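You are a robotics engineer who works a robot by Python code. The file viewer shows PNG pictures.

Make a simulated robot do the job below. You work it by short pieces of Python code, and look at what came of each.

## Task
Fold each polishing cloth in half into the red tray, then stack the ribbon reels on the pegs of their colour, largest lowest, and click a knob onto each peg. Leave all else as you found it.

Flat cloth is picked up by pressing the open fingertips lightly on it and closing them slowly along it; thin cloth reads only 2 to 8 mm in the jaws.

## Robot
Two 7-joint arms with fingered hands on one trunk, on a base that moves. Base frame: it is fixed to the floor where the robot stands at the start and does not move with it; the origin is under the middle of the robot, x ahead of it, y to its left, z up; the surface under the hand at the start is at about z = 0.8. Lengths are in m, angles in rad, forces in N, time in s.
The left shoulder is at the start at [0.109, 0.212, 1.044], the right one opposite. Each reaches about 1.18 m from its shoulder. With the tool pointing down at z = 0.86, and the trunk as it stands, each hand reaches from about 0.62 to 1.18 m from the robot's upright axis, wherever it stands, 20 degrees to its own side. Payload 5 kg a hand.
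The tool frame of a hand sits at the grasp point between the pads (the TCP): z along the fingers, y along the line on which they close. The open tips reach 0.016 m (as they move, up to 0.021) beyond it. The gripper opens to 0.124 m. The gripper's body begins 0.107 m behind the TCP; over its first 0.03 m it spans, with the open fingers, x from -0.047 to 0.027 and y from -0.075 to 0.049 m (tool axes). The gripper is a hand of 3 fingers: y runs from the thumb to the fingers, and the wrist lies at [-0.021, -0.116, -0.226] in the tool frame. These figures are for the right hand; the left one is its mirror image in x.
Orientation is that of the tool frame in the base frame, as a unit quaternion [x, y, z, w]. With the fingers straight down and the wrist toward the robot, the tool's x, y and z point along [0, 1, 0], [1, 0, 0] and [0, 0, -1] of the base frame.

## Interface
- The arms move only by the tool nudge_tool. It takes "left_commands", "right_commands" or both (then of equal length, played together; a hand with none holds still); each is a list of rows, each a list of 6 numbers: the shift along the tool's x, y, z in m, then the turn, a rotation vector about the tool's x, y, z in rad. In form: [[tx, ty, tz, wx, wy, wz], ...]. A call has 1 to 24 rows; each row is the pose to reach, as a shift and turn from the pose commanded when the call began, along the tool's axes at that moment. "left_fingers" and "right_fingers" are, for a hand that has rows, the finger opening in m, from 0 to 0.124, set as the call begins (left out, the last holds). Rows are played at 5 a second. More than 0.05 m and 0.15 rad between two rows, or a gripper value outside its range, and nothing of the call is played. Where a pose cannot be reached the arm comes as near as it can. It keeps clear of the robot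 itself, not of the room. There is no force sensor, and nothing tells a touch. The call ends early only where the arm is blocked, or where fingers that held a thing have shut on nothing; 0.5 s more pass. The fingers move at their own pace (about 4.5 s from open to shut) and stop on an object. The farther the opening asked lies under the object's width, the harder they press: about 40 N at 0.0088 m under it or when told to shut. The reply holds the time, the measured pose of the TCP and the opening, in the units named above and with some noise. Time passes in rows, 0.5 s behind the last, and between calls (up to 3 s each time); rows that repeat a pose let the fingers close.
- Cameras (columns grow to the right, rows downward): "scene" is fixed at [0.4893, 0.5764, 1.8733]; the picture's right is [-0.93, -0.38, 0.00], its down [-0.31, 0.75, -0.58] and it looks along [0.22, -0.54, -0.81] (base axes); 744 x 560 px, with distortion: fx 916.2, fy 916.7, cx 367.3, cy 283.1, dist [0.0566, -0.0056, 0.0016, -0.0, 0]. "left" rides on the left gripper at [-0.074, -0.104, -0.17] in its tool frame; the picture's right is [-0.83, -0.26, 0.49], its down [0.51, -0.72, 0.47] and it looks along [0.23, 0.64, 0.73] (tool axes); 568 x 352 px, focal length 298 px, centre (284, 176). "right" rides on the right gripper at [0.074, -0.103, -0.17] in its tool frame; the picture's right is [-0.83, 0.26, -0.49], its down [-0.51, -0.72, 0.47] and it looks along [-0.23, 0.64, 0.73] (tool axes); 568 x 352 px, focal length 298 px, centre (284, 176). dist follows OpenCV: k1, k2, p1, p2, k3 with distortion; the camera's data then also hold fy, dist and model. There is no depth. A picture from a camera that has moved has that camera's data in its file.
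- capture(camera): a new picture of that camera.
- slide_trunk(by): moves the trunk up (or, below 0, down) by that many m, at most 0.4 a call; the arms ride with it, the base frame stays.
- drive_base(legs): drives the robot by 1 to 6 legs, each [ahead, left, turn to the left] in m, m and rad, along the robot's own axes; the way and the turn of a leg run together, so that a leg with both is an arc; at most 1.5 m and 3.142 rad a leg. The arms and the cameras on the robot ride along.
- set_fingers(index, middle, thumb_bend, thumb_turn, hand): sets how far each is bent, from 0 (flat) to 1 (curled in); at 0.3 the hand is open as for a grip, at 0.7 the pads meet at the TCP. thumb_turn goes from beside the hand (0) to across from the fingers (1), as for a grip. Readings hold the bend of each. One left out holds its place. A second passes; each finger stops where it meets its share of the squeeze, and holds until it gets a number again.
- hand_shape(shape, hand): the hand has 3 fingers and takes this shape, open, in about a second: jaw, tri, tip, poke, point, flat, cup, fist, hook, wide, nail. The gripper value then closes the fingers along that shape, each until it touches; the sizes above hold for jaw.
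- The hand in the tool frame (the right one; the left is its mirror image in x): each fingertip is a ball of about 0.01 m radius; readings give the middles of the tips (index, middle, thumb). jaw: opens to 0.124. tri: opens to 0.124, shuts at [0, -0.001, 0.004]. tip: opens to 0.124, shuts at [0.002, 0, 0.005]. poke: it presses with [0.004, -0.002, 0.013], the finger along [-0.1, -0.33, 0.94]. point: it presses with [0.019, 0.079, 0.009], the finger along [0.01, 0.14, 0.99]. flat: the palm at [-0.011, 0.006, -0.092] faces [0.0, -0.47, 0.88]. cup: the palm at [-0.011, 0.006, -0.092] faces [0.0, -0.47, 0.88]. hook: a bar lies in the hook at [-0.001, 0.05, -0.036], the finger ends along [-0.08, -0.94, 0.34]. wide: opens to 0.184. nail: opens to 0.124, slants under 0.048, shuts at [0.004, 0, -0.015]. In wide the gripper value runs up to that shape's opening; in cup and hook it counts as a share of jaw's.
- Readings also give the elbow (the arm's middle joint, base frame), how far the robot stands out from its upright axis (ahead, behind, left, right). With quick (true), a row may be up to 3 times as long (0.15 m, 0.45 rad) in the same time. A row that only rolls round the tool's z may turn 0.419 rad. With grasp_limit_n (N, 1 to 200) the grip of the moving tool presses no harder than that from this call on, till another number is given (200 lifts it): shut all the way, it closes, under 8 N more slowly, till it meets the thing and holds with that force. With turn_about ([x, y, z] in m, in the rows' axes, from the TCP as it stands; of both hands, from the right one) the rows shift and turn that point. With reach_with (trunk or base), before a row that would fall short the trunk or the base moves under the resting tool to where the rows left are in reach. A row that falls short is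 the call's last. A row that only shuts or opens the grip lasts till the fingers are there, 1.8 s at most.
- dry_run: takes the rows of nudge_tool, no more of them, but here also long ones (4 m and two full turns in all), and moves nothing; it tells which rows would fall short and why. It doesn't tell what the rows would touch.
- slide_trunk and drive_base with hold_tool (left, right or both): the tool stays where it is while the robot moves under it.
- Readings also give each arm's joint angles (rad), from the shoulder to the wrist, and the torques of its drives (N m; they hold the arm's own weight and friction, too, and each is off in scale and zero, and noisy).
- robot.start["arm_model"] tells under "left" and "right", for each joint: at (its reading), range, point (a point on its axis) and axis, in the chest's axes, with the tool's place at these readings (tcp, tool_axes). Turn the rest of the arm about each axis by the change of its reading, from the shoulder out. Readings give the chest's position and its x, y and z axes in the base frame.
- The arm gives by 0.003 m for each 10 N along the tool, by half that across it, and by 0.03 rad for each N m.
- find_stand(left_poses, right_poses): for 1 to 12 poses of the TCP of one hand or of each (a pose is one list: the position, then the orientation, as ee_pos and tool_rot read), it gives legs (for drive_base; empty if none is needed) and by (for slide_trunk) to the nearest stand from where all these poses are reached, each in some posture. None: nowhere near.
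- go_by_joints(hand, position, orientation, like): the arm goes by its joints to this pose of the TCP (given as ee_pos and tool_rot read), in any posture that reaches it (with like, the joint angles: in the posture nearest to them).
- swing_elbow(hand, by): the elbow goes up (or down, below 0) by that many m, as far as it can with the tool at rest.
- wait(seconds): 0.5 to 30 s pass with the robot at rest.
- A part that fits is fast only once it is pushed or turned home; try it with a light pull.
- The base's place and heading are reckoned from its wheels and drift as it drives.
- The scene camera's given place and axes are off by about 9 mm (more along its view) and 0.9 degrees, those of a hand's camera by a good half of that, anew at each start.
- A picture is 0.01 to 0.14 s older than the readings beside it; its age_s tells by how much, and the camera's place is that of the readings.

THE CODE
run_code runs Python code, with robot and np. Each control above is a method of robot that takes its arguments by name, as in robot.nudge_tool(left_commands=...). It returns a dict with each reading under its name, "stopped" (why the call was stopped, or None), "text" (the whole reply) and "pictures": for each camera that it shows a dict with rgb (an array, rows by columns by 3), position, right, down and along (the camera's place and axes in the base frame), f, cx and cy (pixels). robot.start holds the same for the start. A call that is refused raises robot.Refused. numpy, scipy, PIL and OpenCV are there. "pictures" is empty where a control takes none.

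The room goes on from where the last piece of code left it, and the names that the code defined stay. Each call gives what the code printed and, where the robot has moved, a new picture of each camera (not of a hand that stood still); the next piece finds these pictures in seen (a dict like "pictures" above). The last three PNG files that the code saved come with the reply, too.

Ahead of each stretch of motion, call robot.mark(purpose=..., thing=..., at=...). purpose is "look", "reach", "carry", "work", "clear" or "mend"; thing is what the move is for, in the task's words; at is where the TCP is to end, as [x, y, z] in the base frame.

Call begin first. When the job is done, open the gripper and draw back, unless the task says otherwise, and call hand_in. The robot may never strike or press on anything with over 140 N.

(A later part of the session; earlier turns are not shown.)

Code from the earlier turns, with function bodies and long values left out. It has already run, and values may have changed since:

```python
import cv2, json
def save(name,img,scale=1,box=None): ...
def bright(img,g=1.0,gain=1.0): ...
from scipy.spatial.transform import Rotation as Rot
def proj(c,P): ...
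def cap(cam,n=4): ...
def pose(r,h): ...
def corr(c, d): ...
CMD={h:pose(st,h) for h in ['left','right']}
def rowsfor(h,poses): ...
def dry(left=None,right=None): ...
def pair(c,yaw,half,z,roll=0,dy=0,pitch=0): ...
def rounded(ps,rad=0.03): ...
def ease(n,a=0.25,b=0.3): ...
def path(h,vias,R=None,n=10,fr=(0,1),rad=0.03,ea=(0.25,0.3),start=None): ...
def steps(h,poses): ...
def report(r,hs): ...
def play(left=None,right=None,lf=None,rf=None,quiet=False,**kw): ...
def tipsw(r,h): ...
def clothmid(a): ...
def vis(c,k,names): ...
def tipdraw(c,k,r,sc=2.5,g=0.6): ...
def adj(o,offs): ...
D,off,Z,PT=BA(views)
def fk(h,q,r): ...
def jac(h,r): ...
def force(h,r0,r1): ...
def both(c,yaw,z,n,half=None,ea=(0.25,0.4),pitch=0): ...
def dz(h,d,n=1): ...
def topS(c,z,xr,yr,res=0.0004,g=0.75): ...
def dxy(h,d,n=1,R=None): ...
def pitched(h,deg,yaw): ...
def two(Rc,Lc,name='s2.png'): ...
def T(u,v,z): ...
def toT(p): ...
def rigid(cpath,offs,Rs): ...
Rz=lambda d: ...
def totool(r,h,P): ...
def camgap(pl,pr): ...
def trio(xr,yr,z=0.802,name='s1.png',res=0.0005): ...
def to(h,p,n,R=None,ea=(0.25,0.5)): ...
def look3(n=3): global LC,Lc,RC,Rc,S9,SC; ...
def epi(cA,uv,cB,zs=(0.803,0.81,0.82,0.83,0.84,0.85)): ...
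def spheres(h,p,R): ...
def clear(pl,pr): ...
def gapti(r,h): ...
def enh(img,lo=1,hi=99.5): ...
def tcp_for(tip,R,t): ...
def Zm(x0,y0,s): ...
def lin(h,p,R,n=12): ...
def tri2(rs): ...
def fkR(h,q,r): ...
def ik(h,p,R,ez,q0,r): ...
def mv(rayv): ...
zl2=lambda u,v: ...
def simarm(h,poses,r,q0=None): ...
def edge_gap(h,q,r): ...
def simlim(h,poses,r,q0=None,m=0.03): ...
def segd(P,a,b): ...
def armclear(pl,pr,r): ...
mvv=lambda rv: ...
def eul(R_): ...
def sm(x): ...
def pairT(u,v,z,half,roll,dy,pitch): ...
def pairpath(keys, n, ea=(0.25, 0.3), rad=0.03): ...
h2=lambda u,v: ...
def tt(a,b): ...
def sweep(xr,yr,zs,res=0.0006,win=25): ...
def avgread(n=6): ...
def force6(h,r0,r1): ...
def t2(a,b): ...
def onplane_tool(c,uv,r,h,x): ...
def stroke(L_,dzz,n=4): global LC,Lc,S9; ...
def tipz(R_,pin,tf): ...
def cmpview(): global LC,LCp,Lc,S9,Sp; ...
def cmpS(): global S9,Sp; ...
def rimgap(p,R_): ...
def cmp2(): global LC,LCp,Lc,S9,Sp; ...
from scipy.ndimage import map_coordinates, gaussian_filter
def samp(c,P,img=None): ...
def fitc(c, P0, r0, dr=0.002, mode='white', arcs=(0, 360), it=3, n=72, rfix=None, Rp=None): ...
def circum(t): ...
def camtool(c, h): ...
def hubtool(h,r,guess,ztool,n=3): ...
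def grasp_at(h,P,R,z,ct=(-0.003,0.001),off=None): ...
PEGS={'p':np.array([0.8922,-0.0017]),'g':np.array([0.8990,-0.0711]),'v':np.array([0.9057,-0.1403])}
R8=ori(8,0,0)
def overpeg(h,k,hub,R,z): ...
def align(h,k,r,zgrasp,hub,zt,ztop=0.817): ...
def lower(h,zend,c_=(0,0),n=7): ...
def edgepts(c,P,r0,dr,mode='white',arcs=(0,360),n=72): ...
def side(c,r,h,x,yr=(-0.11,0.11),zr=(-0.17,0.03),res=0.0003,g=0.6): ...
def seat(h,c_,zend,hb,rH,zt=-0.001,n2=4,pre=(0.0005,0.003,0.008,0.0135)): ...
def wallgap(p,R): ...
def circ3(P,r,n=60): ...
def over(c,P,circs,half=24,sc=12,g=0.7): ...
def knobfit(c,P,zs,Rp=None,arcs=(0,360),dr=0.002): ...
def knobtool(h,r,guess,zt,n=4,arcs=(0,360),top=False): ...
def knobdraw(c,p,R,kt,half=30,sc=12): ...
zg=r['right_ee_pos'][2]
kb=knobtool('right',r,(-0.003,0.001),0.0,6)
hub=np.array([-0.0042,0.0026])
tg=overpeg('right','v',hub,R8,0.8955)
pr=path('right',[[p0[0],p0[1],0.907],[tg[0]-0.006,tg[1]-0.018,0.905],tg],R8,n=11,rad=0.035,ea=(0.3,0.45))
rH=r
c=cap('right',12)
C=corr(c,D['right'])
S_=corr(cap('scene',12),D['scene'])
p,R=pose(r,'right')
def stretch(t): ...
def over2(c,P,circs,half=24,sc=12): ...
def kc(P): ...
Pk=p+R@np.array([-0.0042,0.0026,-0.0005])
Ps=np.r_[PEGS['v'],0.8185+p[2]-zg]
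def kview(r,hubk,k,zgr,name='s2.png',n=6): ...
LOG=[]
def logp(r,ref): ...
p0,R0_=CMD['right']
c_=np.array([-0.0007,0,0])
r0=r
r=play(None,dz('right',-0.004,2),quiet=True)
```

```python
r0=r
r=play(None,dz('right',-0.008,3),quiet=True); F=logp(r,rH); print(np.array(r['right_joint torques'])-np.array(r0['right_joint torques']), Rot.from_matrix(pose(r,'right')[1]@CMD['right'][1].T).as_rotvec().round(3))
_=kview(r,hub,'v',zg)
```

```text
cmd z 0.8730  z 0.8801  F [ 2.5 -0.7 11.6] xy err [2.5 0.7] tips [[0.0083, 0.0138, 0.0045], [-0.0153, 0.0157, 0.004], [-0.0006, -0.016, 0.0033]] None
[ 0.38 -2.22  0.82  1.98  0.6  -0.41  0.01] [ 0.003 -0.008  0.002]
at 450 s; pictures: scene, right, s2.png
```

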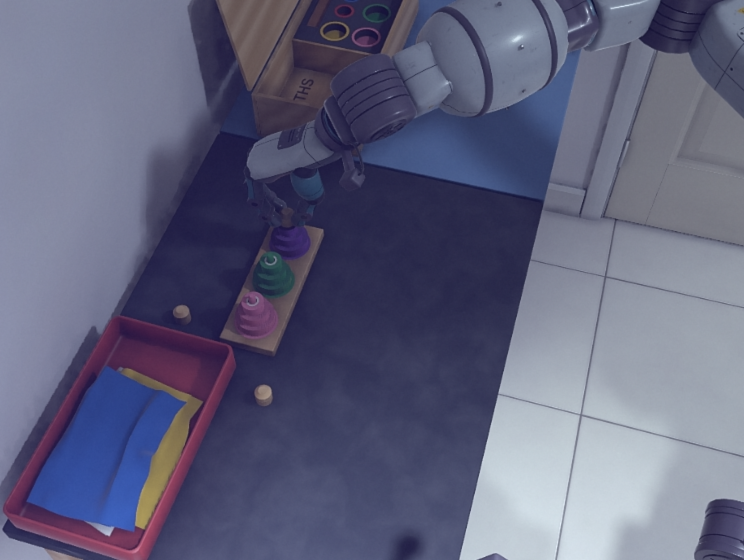

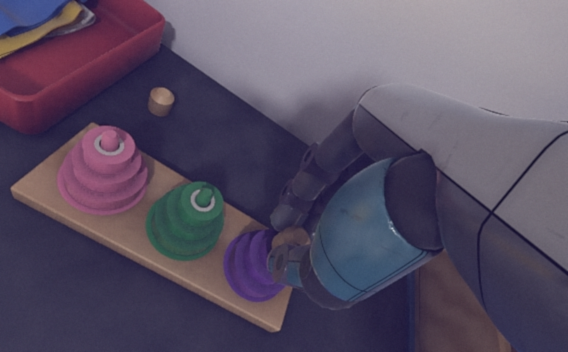

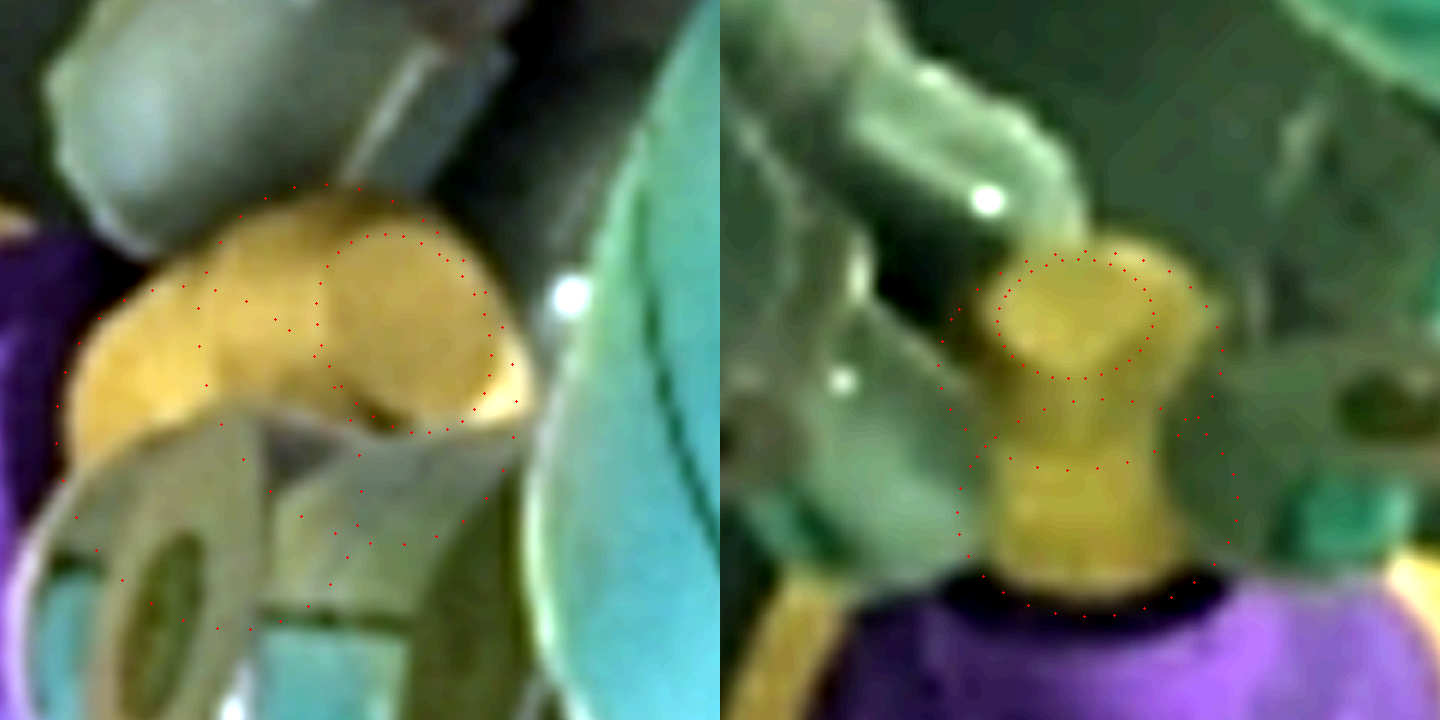

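```python
r0=r; p0,R0_=CMD['right']
r=play(None,path('right',[p0+[0.0006,0,-0.011]],n=3,ea=(0.1,0.3)),quiet=True); F=logp(r,rH); print(np.array(r['right_joint torques'])-np.array(r0['right_joint torques']), Rot.from_matrix(pose(r,'right')[1]@CMD['right'][1].T).as_rotvec().round(3))
_=kview(r,hub,'v',zg)
```

```text
cmd z 0.8620  z 0.8721  F [ 4.5  0.8 16. ] xy err [2.1 1.6] tips [[0.0091, 0.0106, 0.0019], [-0.0152, 0.0146, 0.0033], [0.0038, -0.0143, 0.0015]] None
[-3.92  0.7  -3.01  0.29  0.45  0.97 -0.03] [ 0.001 -0.014  0.002]
at 451 s; pictures: scene, right, s2.png
```

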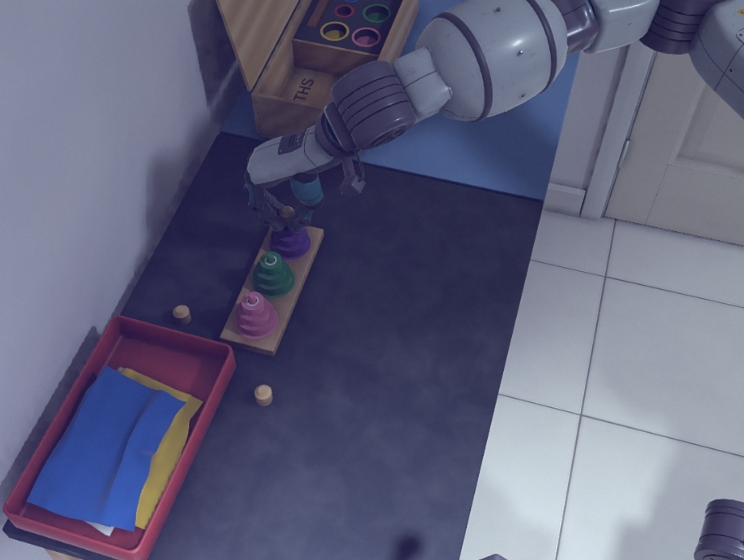

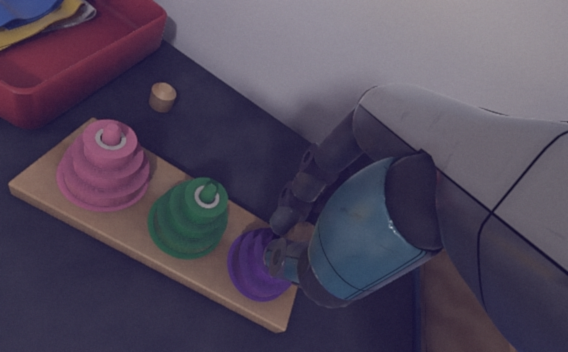

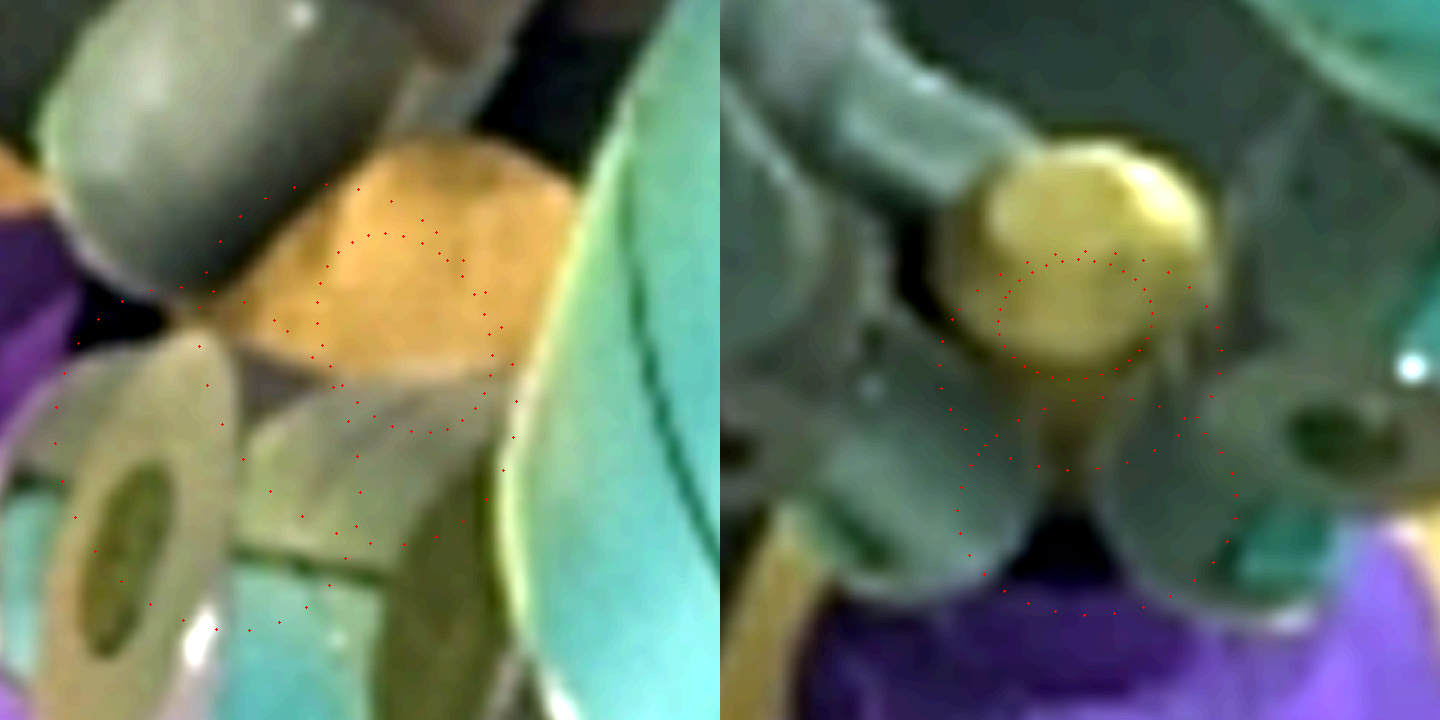

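```python
S_=corr(cap('scene',16),D['scene']); C=corr(cap('right',12),D['right']); p,R=pose(r,'right')
for zs in [0.883,0.885,0.887,0.889]:
    a=fitc(S_,np.r_[PEGS['v'],zs],0.011,0.002,'any',rfix=0.011); print(zs,((a[0][:2]-PEGS['v'])*1000).round(1),round(a[2],2),a[3])
for k in 'pgv':
    a=fitc(S_,np.r_[PEGS[k],0.8176],0.03,0.003,'any',arcs=(130,260),rfix=0.0298); print(k,((a[0][:2]-PEGS[k])*1000).round(1),round(a[2],2))
for k in 'pg':
    a=fitc(S_,np.r_[PEGS[k],0.865],0.0085,0.002,arcs=(60,260),rfix=0.0085); print('ring',k,((a[0][:2]-PEGS[k])*1000).round(1),round(a[2],2))
Ps=np.r_[PEGS['v'],0.8855]; Pk=np.r_[PEGS['v']+[0.001,-0.0015],0.8825]
save('s2.png',np.hstack([over2(C,Pk,kc(Pk)+[(Pk-[0,0,0.021],0.0143)],45,8),over2(S_,Ps,kc(Ps)+[(np.r_[PEGS['v'],0.865],0.0143)],30,12)]))
save('s1.png',bright(C['rgb'],0.55),6,(190,170,350,320))
```

```text
0.883 [ 0.8 -3.3] 0.58 50
0.885 [ 1.2 -2.8] 0.4 62
0.887 [ 0.6 -1.4] 0.34 62
0.889 [-0.1  0.1] 0.34 59
p [ 0.2 -0.2] 0.15
g [-0.1 -0. ] 0.13
v [-0.   0.1] 0.15
ring p [ 0.4 -0.1] 0.1
ring g [ 0.4 -0.5] 0.11
at 451 s; pictures: s2.png, s1.png
```

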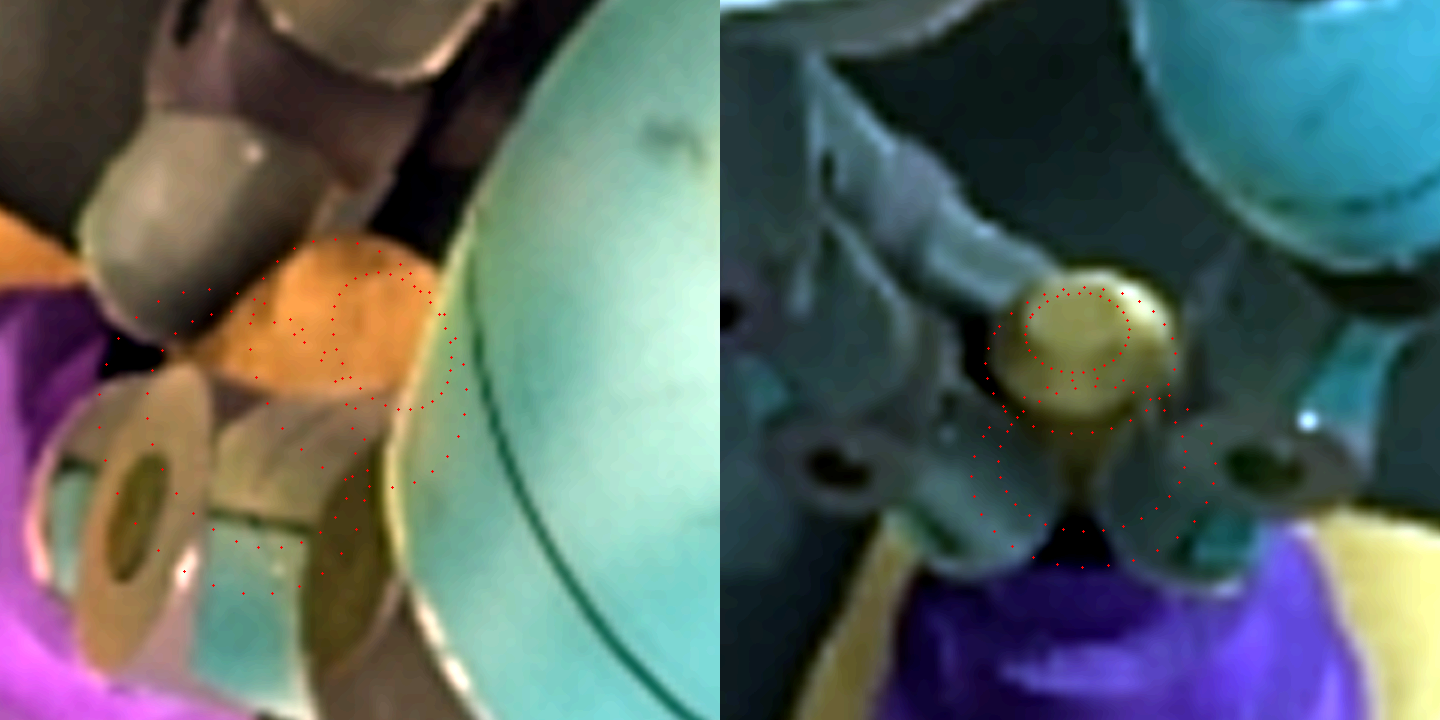

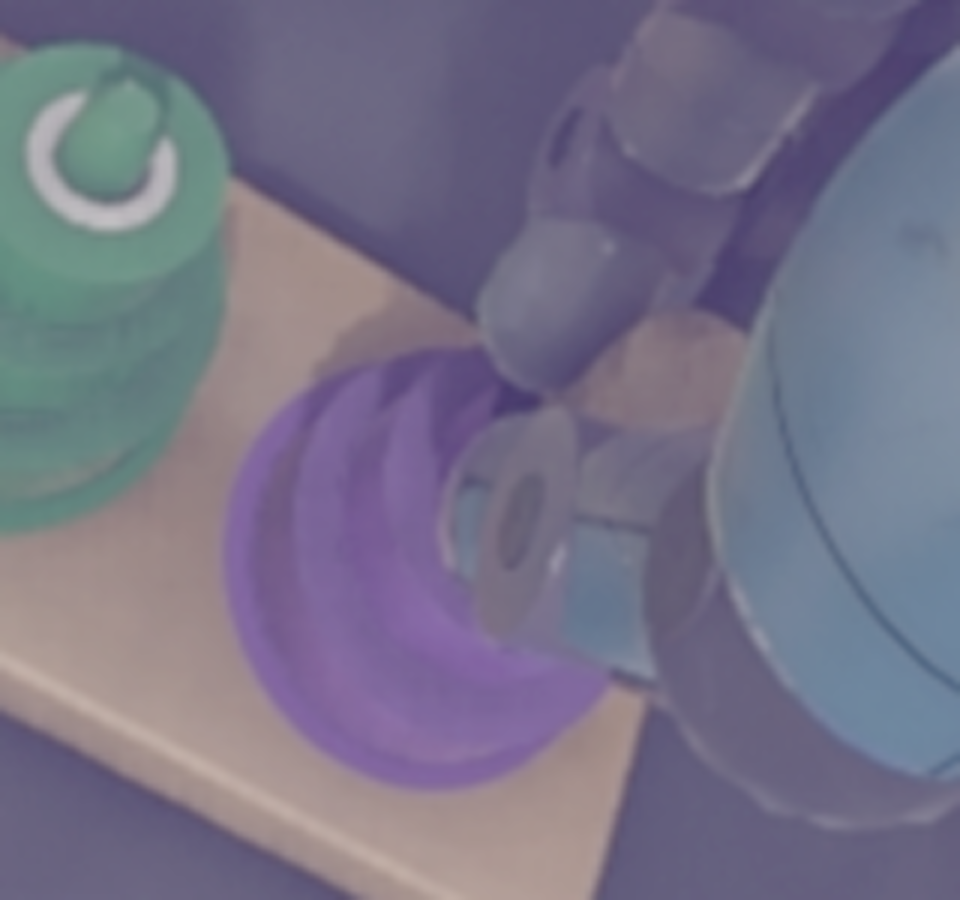

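```python
tp=overpeg('right','v',(-0.004,0.001),R8,0.903); p0=CMD['right'][0]; print(tp,p0)
robot.mark(purpose='mend',thing='knob',at=list(map(float,tp)))
pr=[(p0+[0,0,0.009],R8),(p0+[0,0,0.011],R8)]+path('right',[tp],n=4,start=(p0+[0,0,0.011],R8),ea=(0.4,0.4))
r=play(None,pr,rf=0.027); rU=r
def knobz(k,n=12,name='s2.png'):
    S_=corr(cap('scene',n),D['scene']); best=None
    for zs in np.arange(0.880,0.894,0.001):
        a=fitc(S_,np.r_[PEGS[k],zs],0.011,0.0015,'any',rfix=0.011); d=a[0][:2]-PEGS[k]; sc=np.linalg.norm(d)*1000+2*a[2]
        if best is None or sc<best[0]: best=(sc,zs,d,a[2])
    o=np.array(S_['position']); u=(PEGS[k]-o[:2]); L=np.linalg.norm(u); u/=L; zs=best[1]+best[2]@u*(o[2]-best[1])/L
    print('shoulder z %.4f'%zs,'across %.1f mm'%(1000*(u[0]*best[2][1]-u[1]*best[2][0])),'e',round(best[3],2))
    C=corr(cap('right',n),D['right']); Ps=np.r_[PEGS[k],zs]; Pk=np.r_[PEGS[k]+[0.001,-0.0015],zs-0.003]
    save(name,np.hstack([over2(C,Pk,kc(Pk),45,8),over2(S_,Ps,kc(Ps)+[(np.r_[PEGS[k],0.865],0.0143)],30,12)])); return zs,S_,C
z1=knobz('v')
```

```text
[ 0.904  -0.1386  0.903 ] [ 0.9022 -0.1386  0.862 ]
t 452.9 stopped None
right pos [ 0.9059 -0.1376  0.9026] err mm [ 1.9  1.  -0.4] rot err [0.003 0.    0.002] w 0.0264
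   tips [[0.0088, 0.0221, 0.0039], [-0.0163, 0.0223, 0.0059], [0.0003, -0.0237, 0.0028]] bend [0.62, 0.61, 0.62, 1.0] tq [44.81, -1.62, 20.97, -2.39, -0.58, -1.01, 0.3]
shoulder z 0.8866 across 0.4 mm e 0.23
at 453 s; pictures: scene, right, s2.png
```

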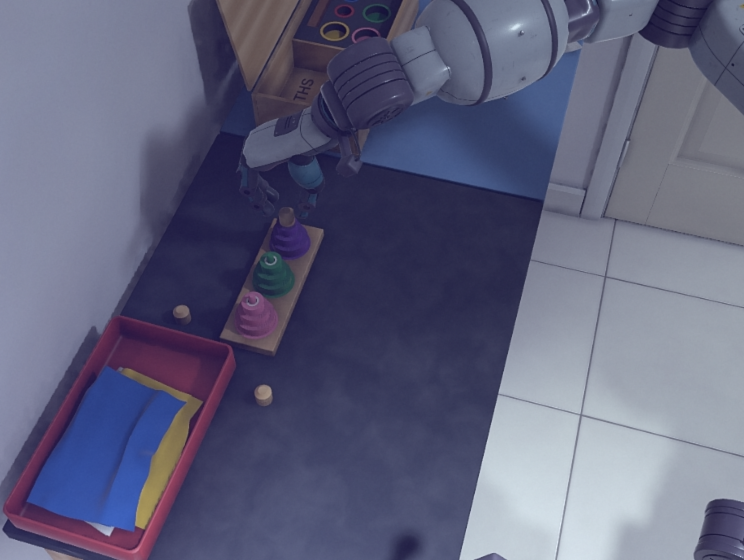

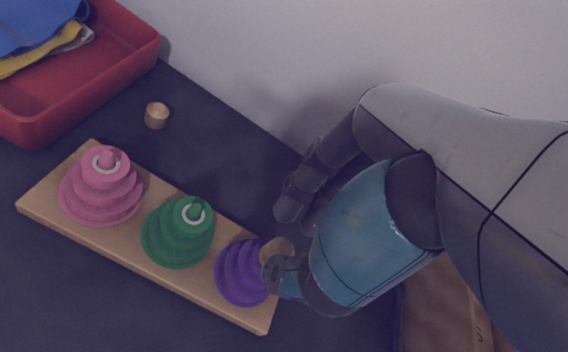

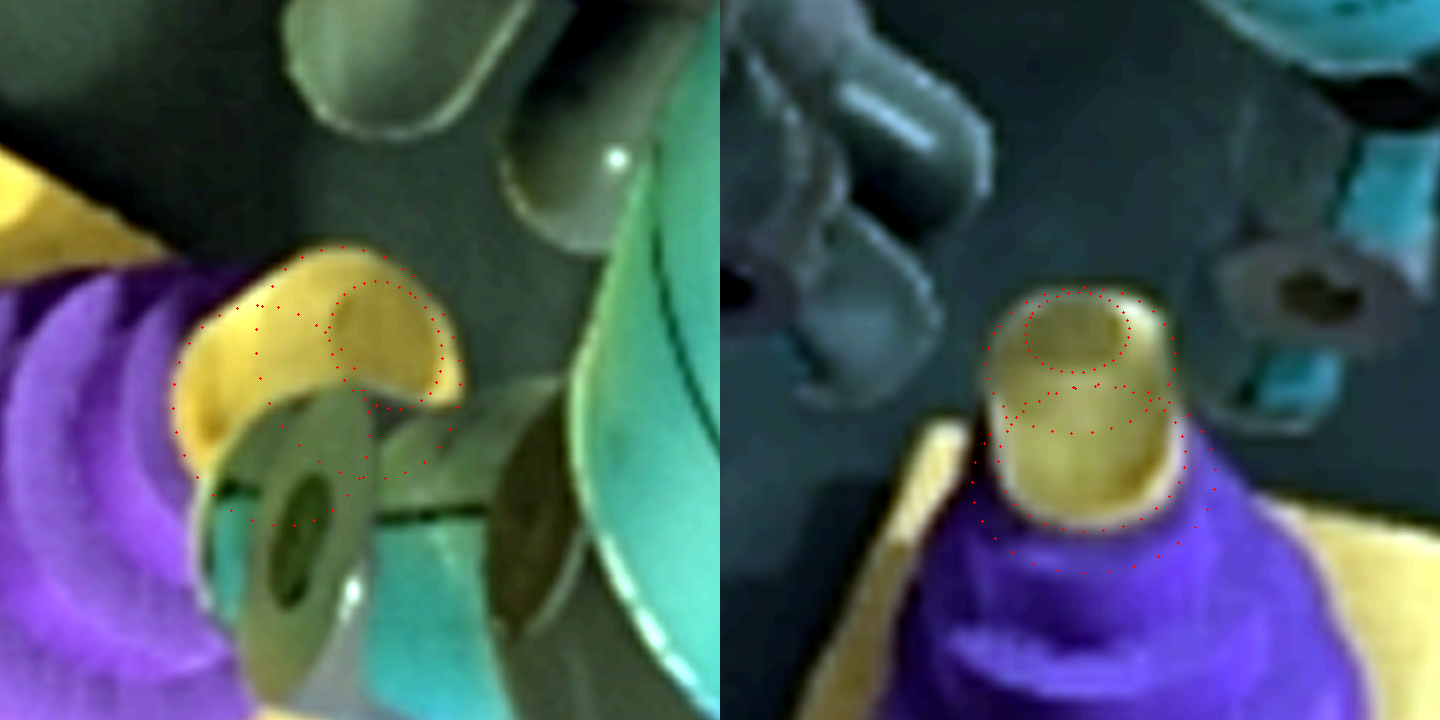

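```python
LOG=[]; robot.mark(purpose='work',thing='knob',at=[float(tp[0]),float(tp[1]),0.893])
pr=[CMD['right']]*3+to('right',[tp[0],tp[1],0.8815],5,ea=(0.4,0.3))
r=play(None,pr,rf=0.0,grasp_limit_n=60,quiet=True); F=logp(r,rU); print(r['right_gripper_width'],circum(r['right_fingertips']))
z2=knobz('v')
```

```text
cmd z 0.8815  z 0.8942  F [-4.3  1.9 23.2] xy err [0.1 3.2] tips [[0.0065, 0.005, 0.0047], [-0.0164, -0.002, 0.0002], [-0.0012, -0.0065, 0.0014]] None
0.0 (array([-0.006 ,  0.0051]), np.float64(0.012541215069429715))
shoulder z 0.8840 across -0.1 mm e 0.25
at 456 s; pictures: scene, right, s2.png
```

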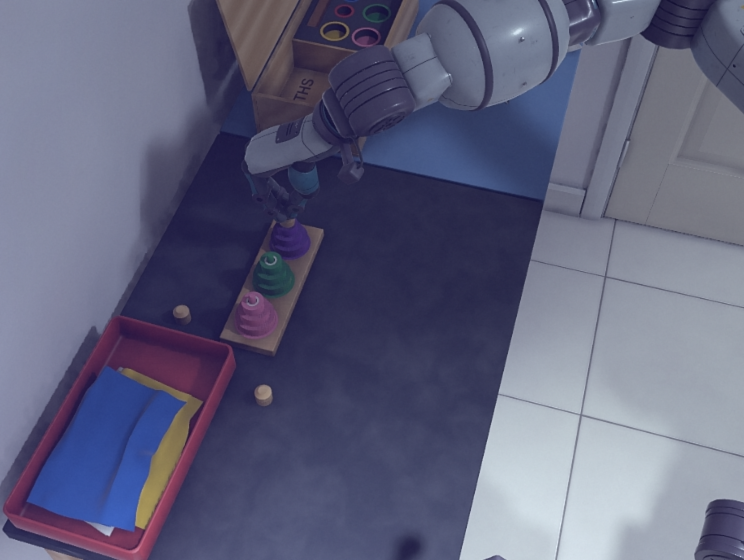

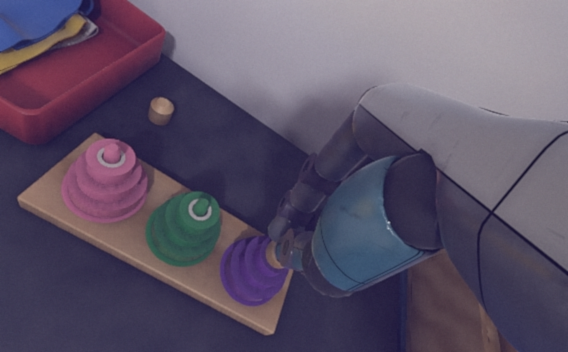

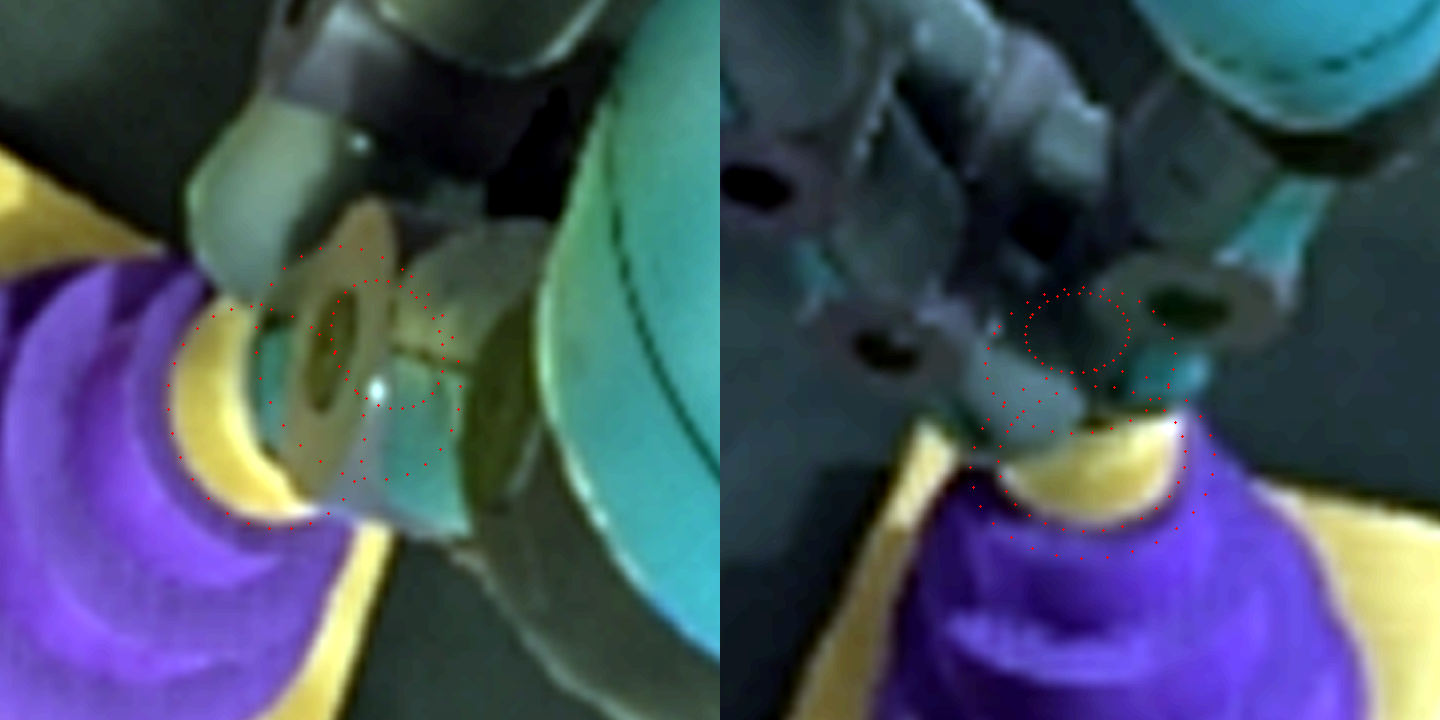

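```python
def botz(c,Pxy,z0,arcs,n=40,dz_=0.005):
    # height of the knob's lower edge, the knob taken to be on the peg's axis
    an=np.radians(np.linspace(arcs[0],arcs[1],n)); zs=np.linspace(z0-dz_,z0+dz_,101)
    Q=np.stack([np.broadcast_to(Pxy[0]+0.011*np.cos(an)[:,None],(n,101)),np.broadcast_to(Pxy[1]+0.011*np.sin(an)[:,None],(n,101)),np.broadcast_to(zs,(n,101))],-1)
    v=samp(c,Q); f=v[...,0]+v[...,1]-2*v[...,2] if True else 0
    g=np.gradient(gaussian_filter(f.mean(0),2)); j=g.argmax(); g2=np.abs(np.gradient(gaussian_filter(v.mean(0).sum(-1),2)))
    return round(float(zs[j]),4),round(float(zs[g2.argmax()]),4)
for nm,z in [('free',z1),('23N',z2)]:
    print(nm,'scene',botz(z[1],PEGS['v'],0.868,(95,150)),'hand',botz(z[2],PEGS['v']+[0.001,-0.0015],0.865,(105,140)))
for nm,z in [('free',z1),('23N',z2)]:
    C=z[2]; a=fitc(C,np.r_[PEGS['g']+[0.001,-0.0015],0.862],0.0085,0.002,arcs=(90,290)); print(nm,a[0].round(4),fitc(z[1],np.r_[PEGS['g'],0.865],0.0085,0.002,arcs=(60,260),rfix=0.0085)[0].round(4))
```

```text
free scene (0.8688, 0.8689) hand (0.8654, 0.8652)
23N scene (0.8673, 0.8671) hand (0.8635, 0.8634)
free [ 0.9    -0.0726  0.862 ] [ 0.8994 -0.0716  0.865 ]
23N [ 0.9001 -0.0723  0.862 ] [ 0.8993 -0.0716  0.865 ]
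at 456 s; pictures: none, as the robot has not moved
```

```python
p0,R0_=CMD['right']
r=play(None,path('right',[p0+[0.001,-0.0012,-0.0095]],n=3,ea=(0.1,0.3)),quiet=True); F=logp(r,rU)
if r['stopped']: CMD['right']=pose(r,'right')
z3=knobz('v'); print('scene',botz(z3[1],PEGS['v'],0.868,(95,150)),'hand',botz(z3[2],PEGS['v']+[0.001,-0.0015],0.865,(105,140)))
```

```text
cmd z 0.8720  z 0.8927  F [-11.3   0.4  37.5] xy err [-1.9  3.2] tips [[0.0094, 0.0046, 0.0052], [-0.0149, -0.0033, -0.0006], [-0.0002, -0.0069, 0.0018]] None
shoulder z 0.8925 across -0.0 mm e 0.5
scene (0.8676, 0.8674) hand (0.8639, 0.8638)
at 457 s; pictures: scene, s2.png
```

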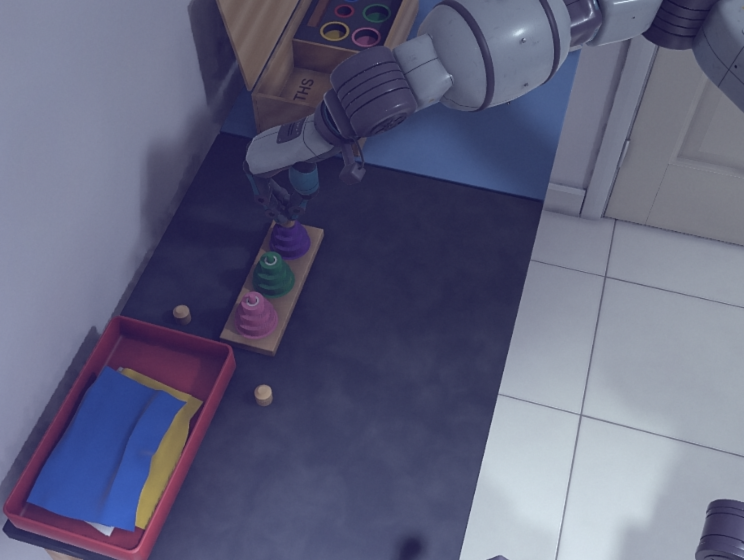

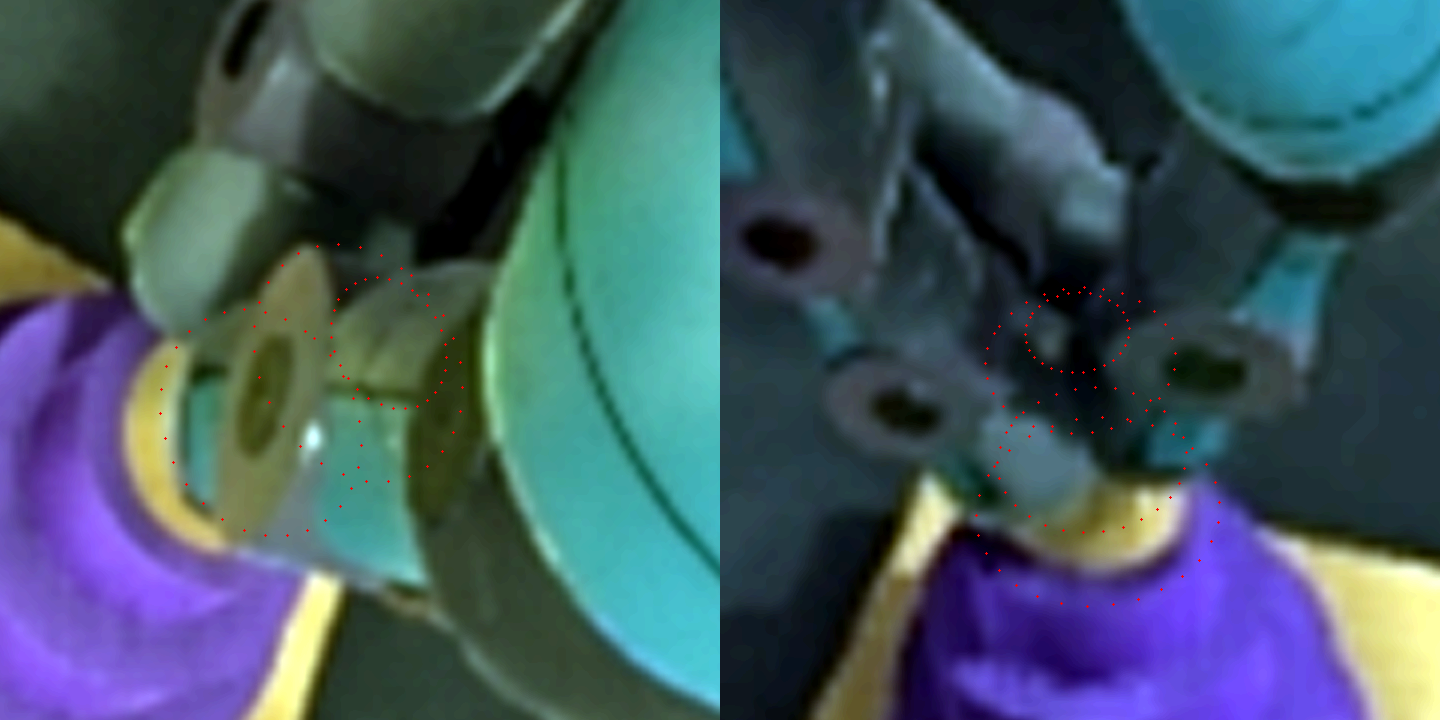

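```python
p0=CMD['right'][0]; up=np.r_[tp[:2],0.899]; gp=np.r_[tp[:2]+[0.0003,-0.0002],0.8825]
pr=[((p0+up)/2+[0,0,0.002],R8),(up,R8),(up,R8),(up,R8)]+path('right',[gp],n=4,start=(up,R8),ea=(0.6,0.3))
robot.mark(purpose='work',thing='knob',at=list(map(float,gp)))
r=play(None,pr,rf=0.026); rU=r
z4=knobz('v'); print('scene',botz(z4[1],PEGS['v'],0.868,(105,135)),'hand',botz(z4[2],PEGS['v']+[0.001,-0.0015],0.865,(105,140)))
kb=knobtool('right',r,(-0.004,0.001),0.0); print(kb[:4])
for k in 'pgv':
    a=fitc(z4[1],np.r_[PEGS[k],0.8176],0.03,0.003,'any',arcs=(130,260),rfix=0.0298); print(k,((a[0][:2]-PEGS[k])*1000).round(1),round(a[2],2))
```

```text
t 459.1 stopped None
right pos [ 0.9056 -0.1376  0.8827] err mm [1.3 1.2 0.2] rot err [0.003 0.    0.002] w 0.0264
   tips [[0.009, 0.022, 0.005], [-0.0148, 0.0225, 0.0055], [-0.0005, -0.0246, 0.004]] bend [0.62, 0.61, 0.61, 1.0] tq [44.74, -0.57, 20.93, -1.83, -0.72, -1.15, 0.34]
shoulder z 0.8851 across 0.5 mm e 0.18
scene (0.8672, 0.867) hand (0.8641, 0.8638)
(array([-0.0039,  0.0004,  0.    ]), 0.011, np.float64(0.2049526928443483), np.int64(62))
p [ 0.2 -0.2] 0.16
g [-0.1 -0.1] 0.13
v [ 0. -0.] 0.15
at 459 s; pictures: scene, right, left, s2.png
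```

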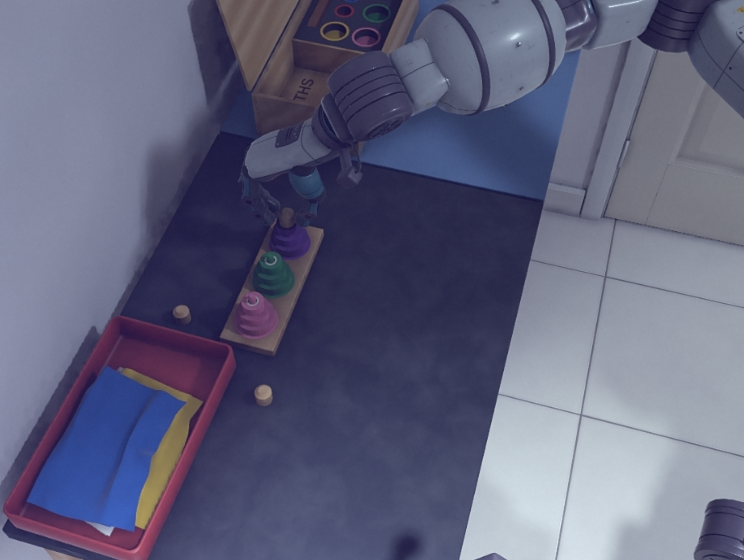

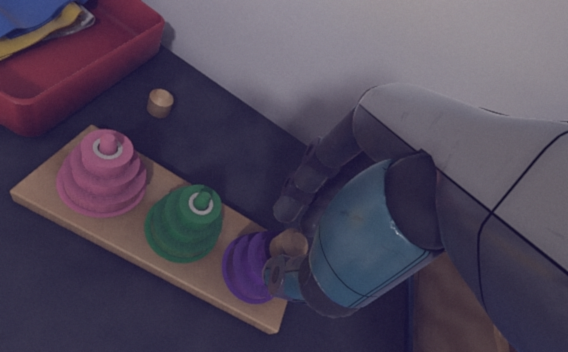

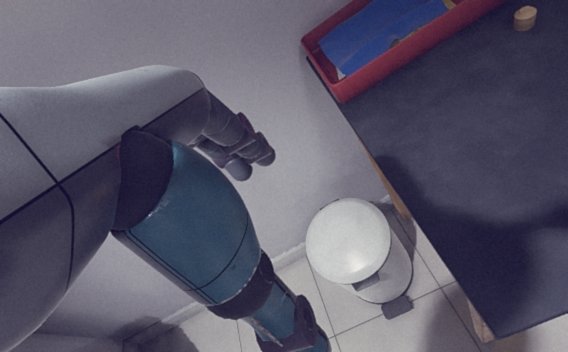

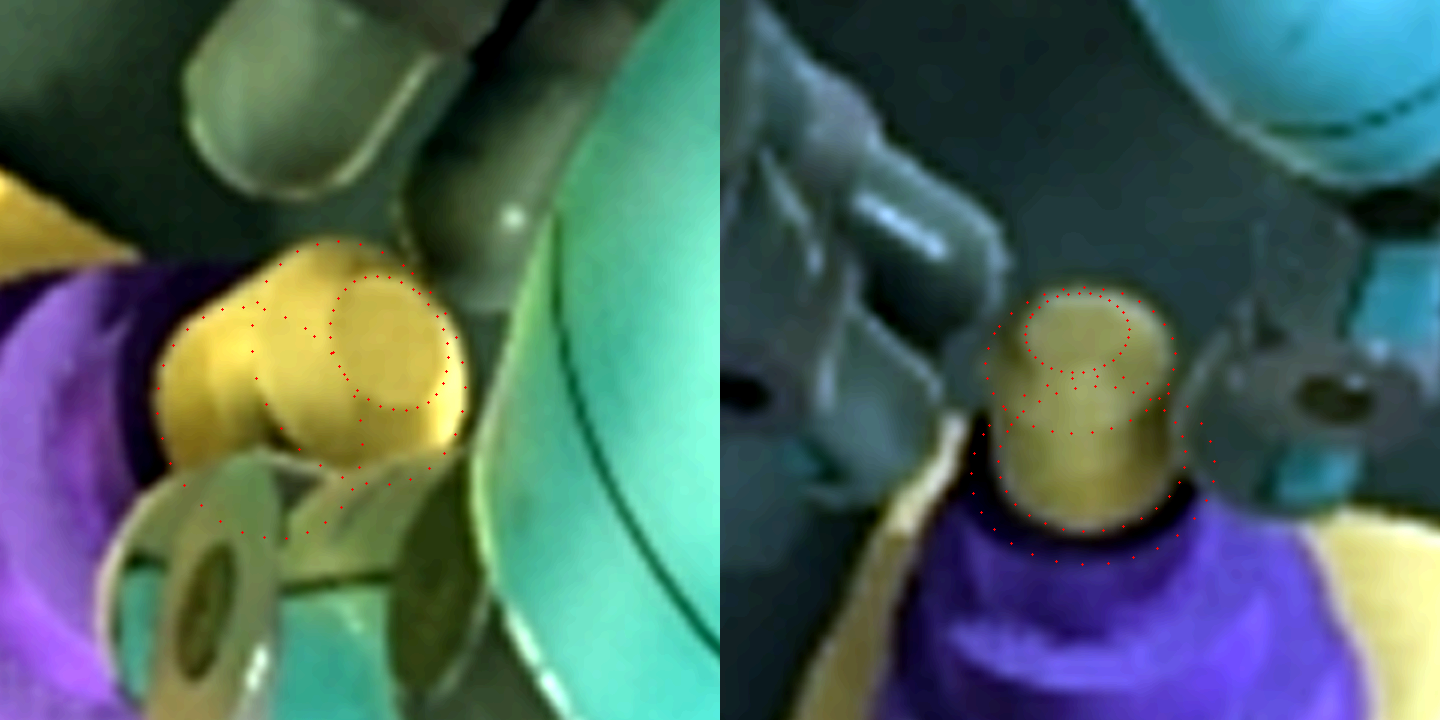

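```python
r=play(None,[CMD['right']],rf=0.012,grasp_limit_n=8,quiet=True); rG=r; logp(r,rU)
r=play(None,dz('right',0.003,2),quiet=True); F=logp(r,rG)
z5=knobz('v'); print('scene',botz(z5[1],PEGS['v'],0.869,(110,130)),'hand',botz(z5[2],PEGS['v']+[0.001,-0.0015],0.866,(105,135)))
for k in 'pgv':
    a=fitc(z5[1],np.r_[PEGS[k],0.8176],0.03,0.003,'any',arcs=(130,260),rfix=0.0298); print(k,((a[0][:2]-PEGS[k])*1000).round(1),round(a[2],2))
Ps=np.r_[PEGS['v'],0.85]
save('s1.png',np.hstack([over2(z[1],Ps,[(np.r_[PEGS['v'],0.8851],0.011),(np.r_[PEGS['v'],0.8671],0.011),(np.r_[PEGS['v'],0.8176],0.0298)],44,8) for z in [z4,z5]]))
```

```text
cmd z 0.8825  z 0.8826  F [-1.3  0.  -0. ] xy err [0.9 1.1] tips [[0.0092, 0.0131, 0.0048], [-0.0163, 0.0164, 0.0051], [0.0004, -0.0181, 0.0032]] None
cmd z 0.8855  z 0.8831  F [ 0.9  0.4 -3.4] xy err [0.8 1.1] tips [[0.0092, 0.0131, 0.0048], [-0.0163, 0.0164, 0.0051], [0.0004, -0.0181, 0.0032]] None
shoulder z 0.8846 across -0.5 mm e 0.25
scene (0.8668, 0.8669) hand (0.8639, 0.8634)
p [ 0.2 -0.1] 0.15
g [-0.1 -0.1] 0.15
v [ 0.  -0.1] 0.15
at 461 s; pictures: scene, right, s2.png, s1.png
```

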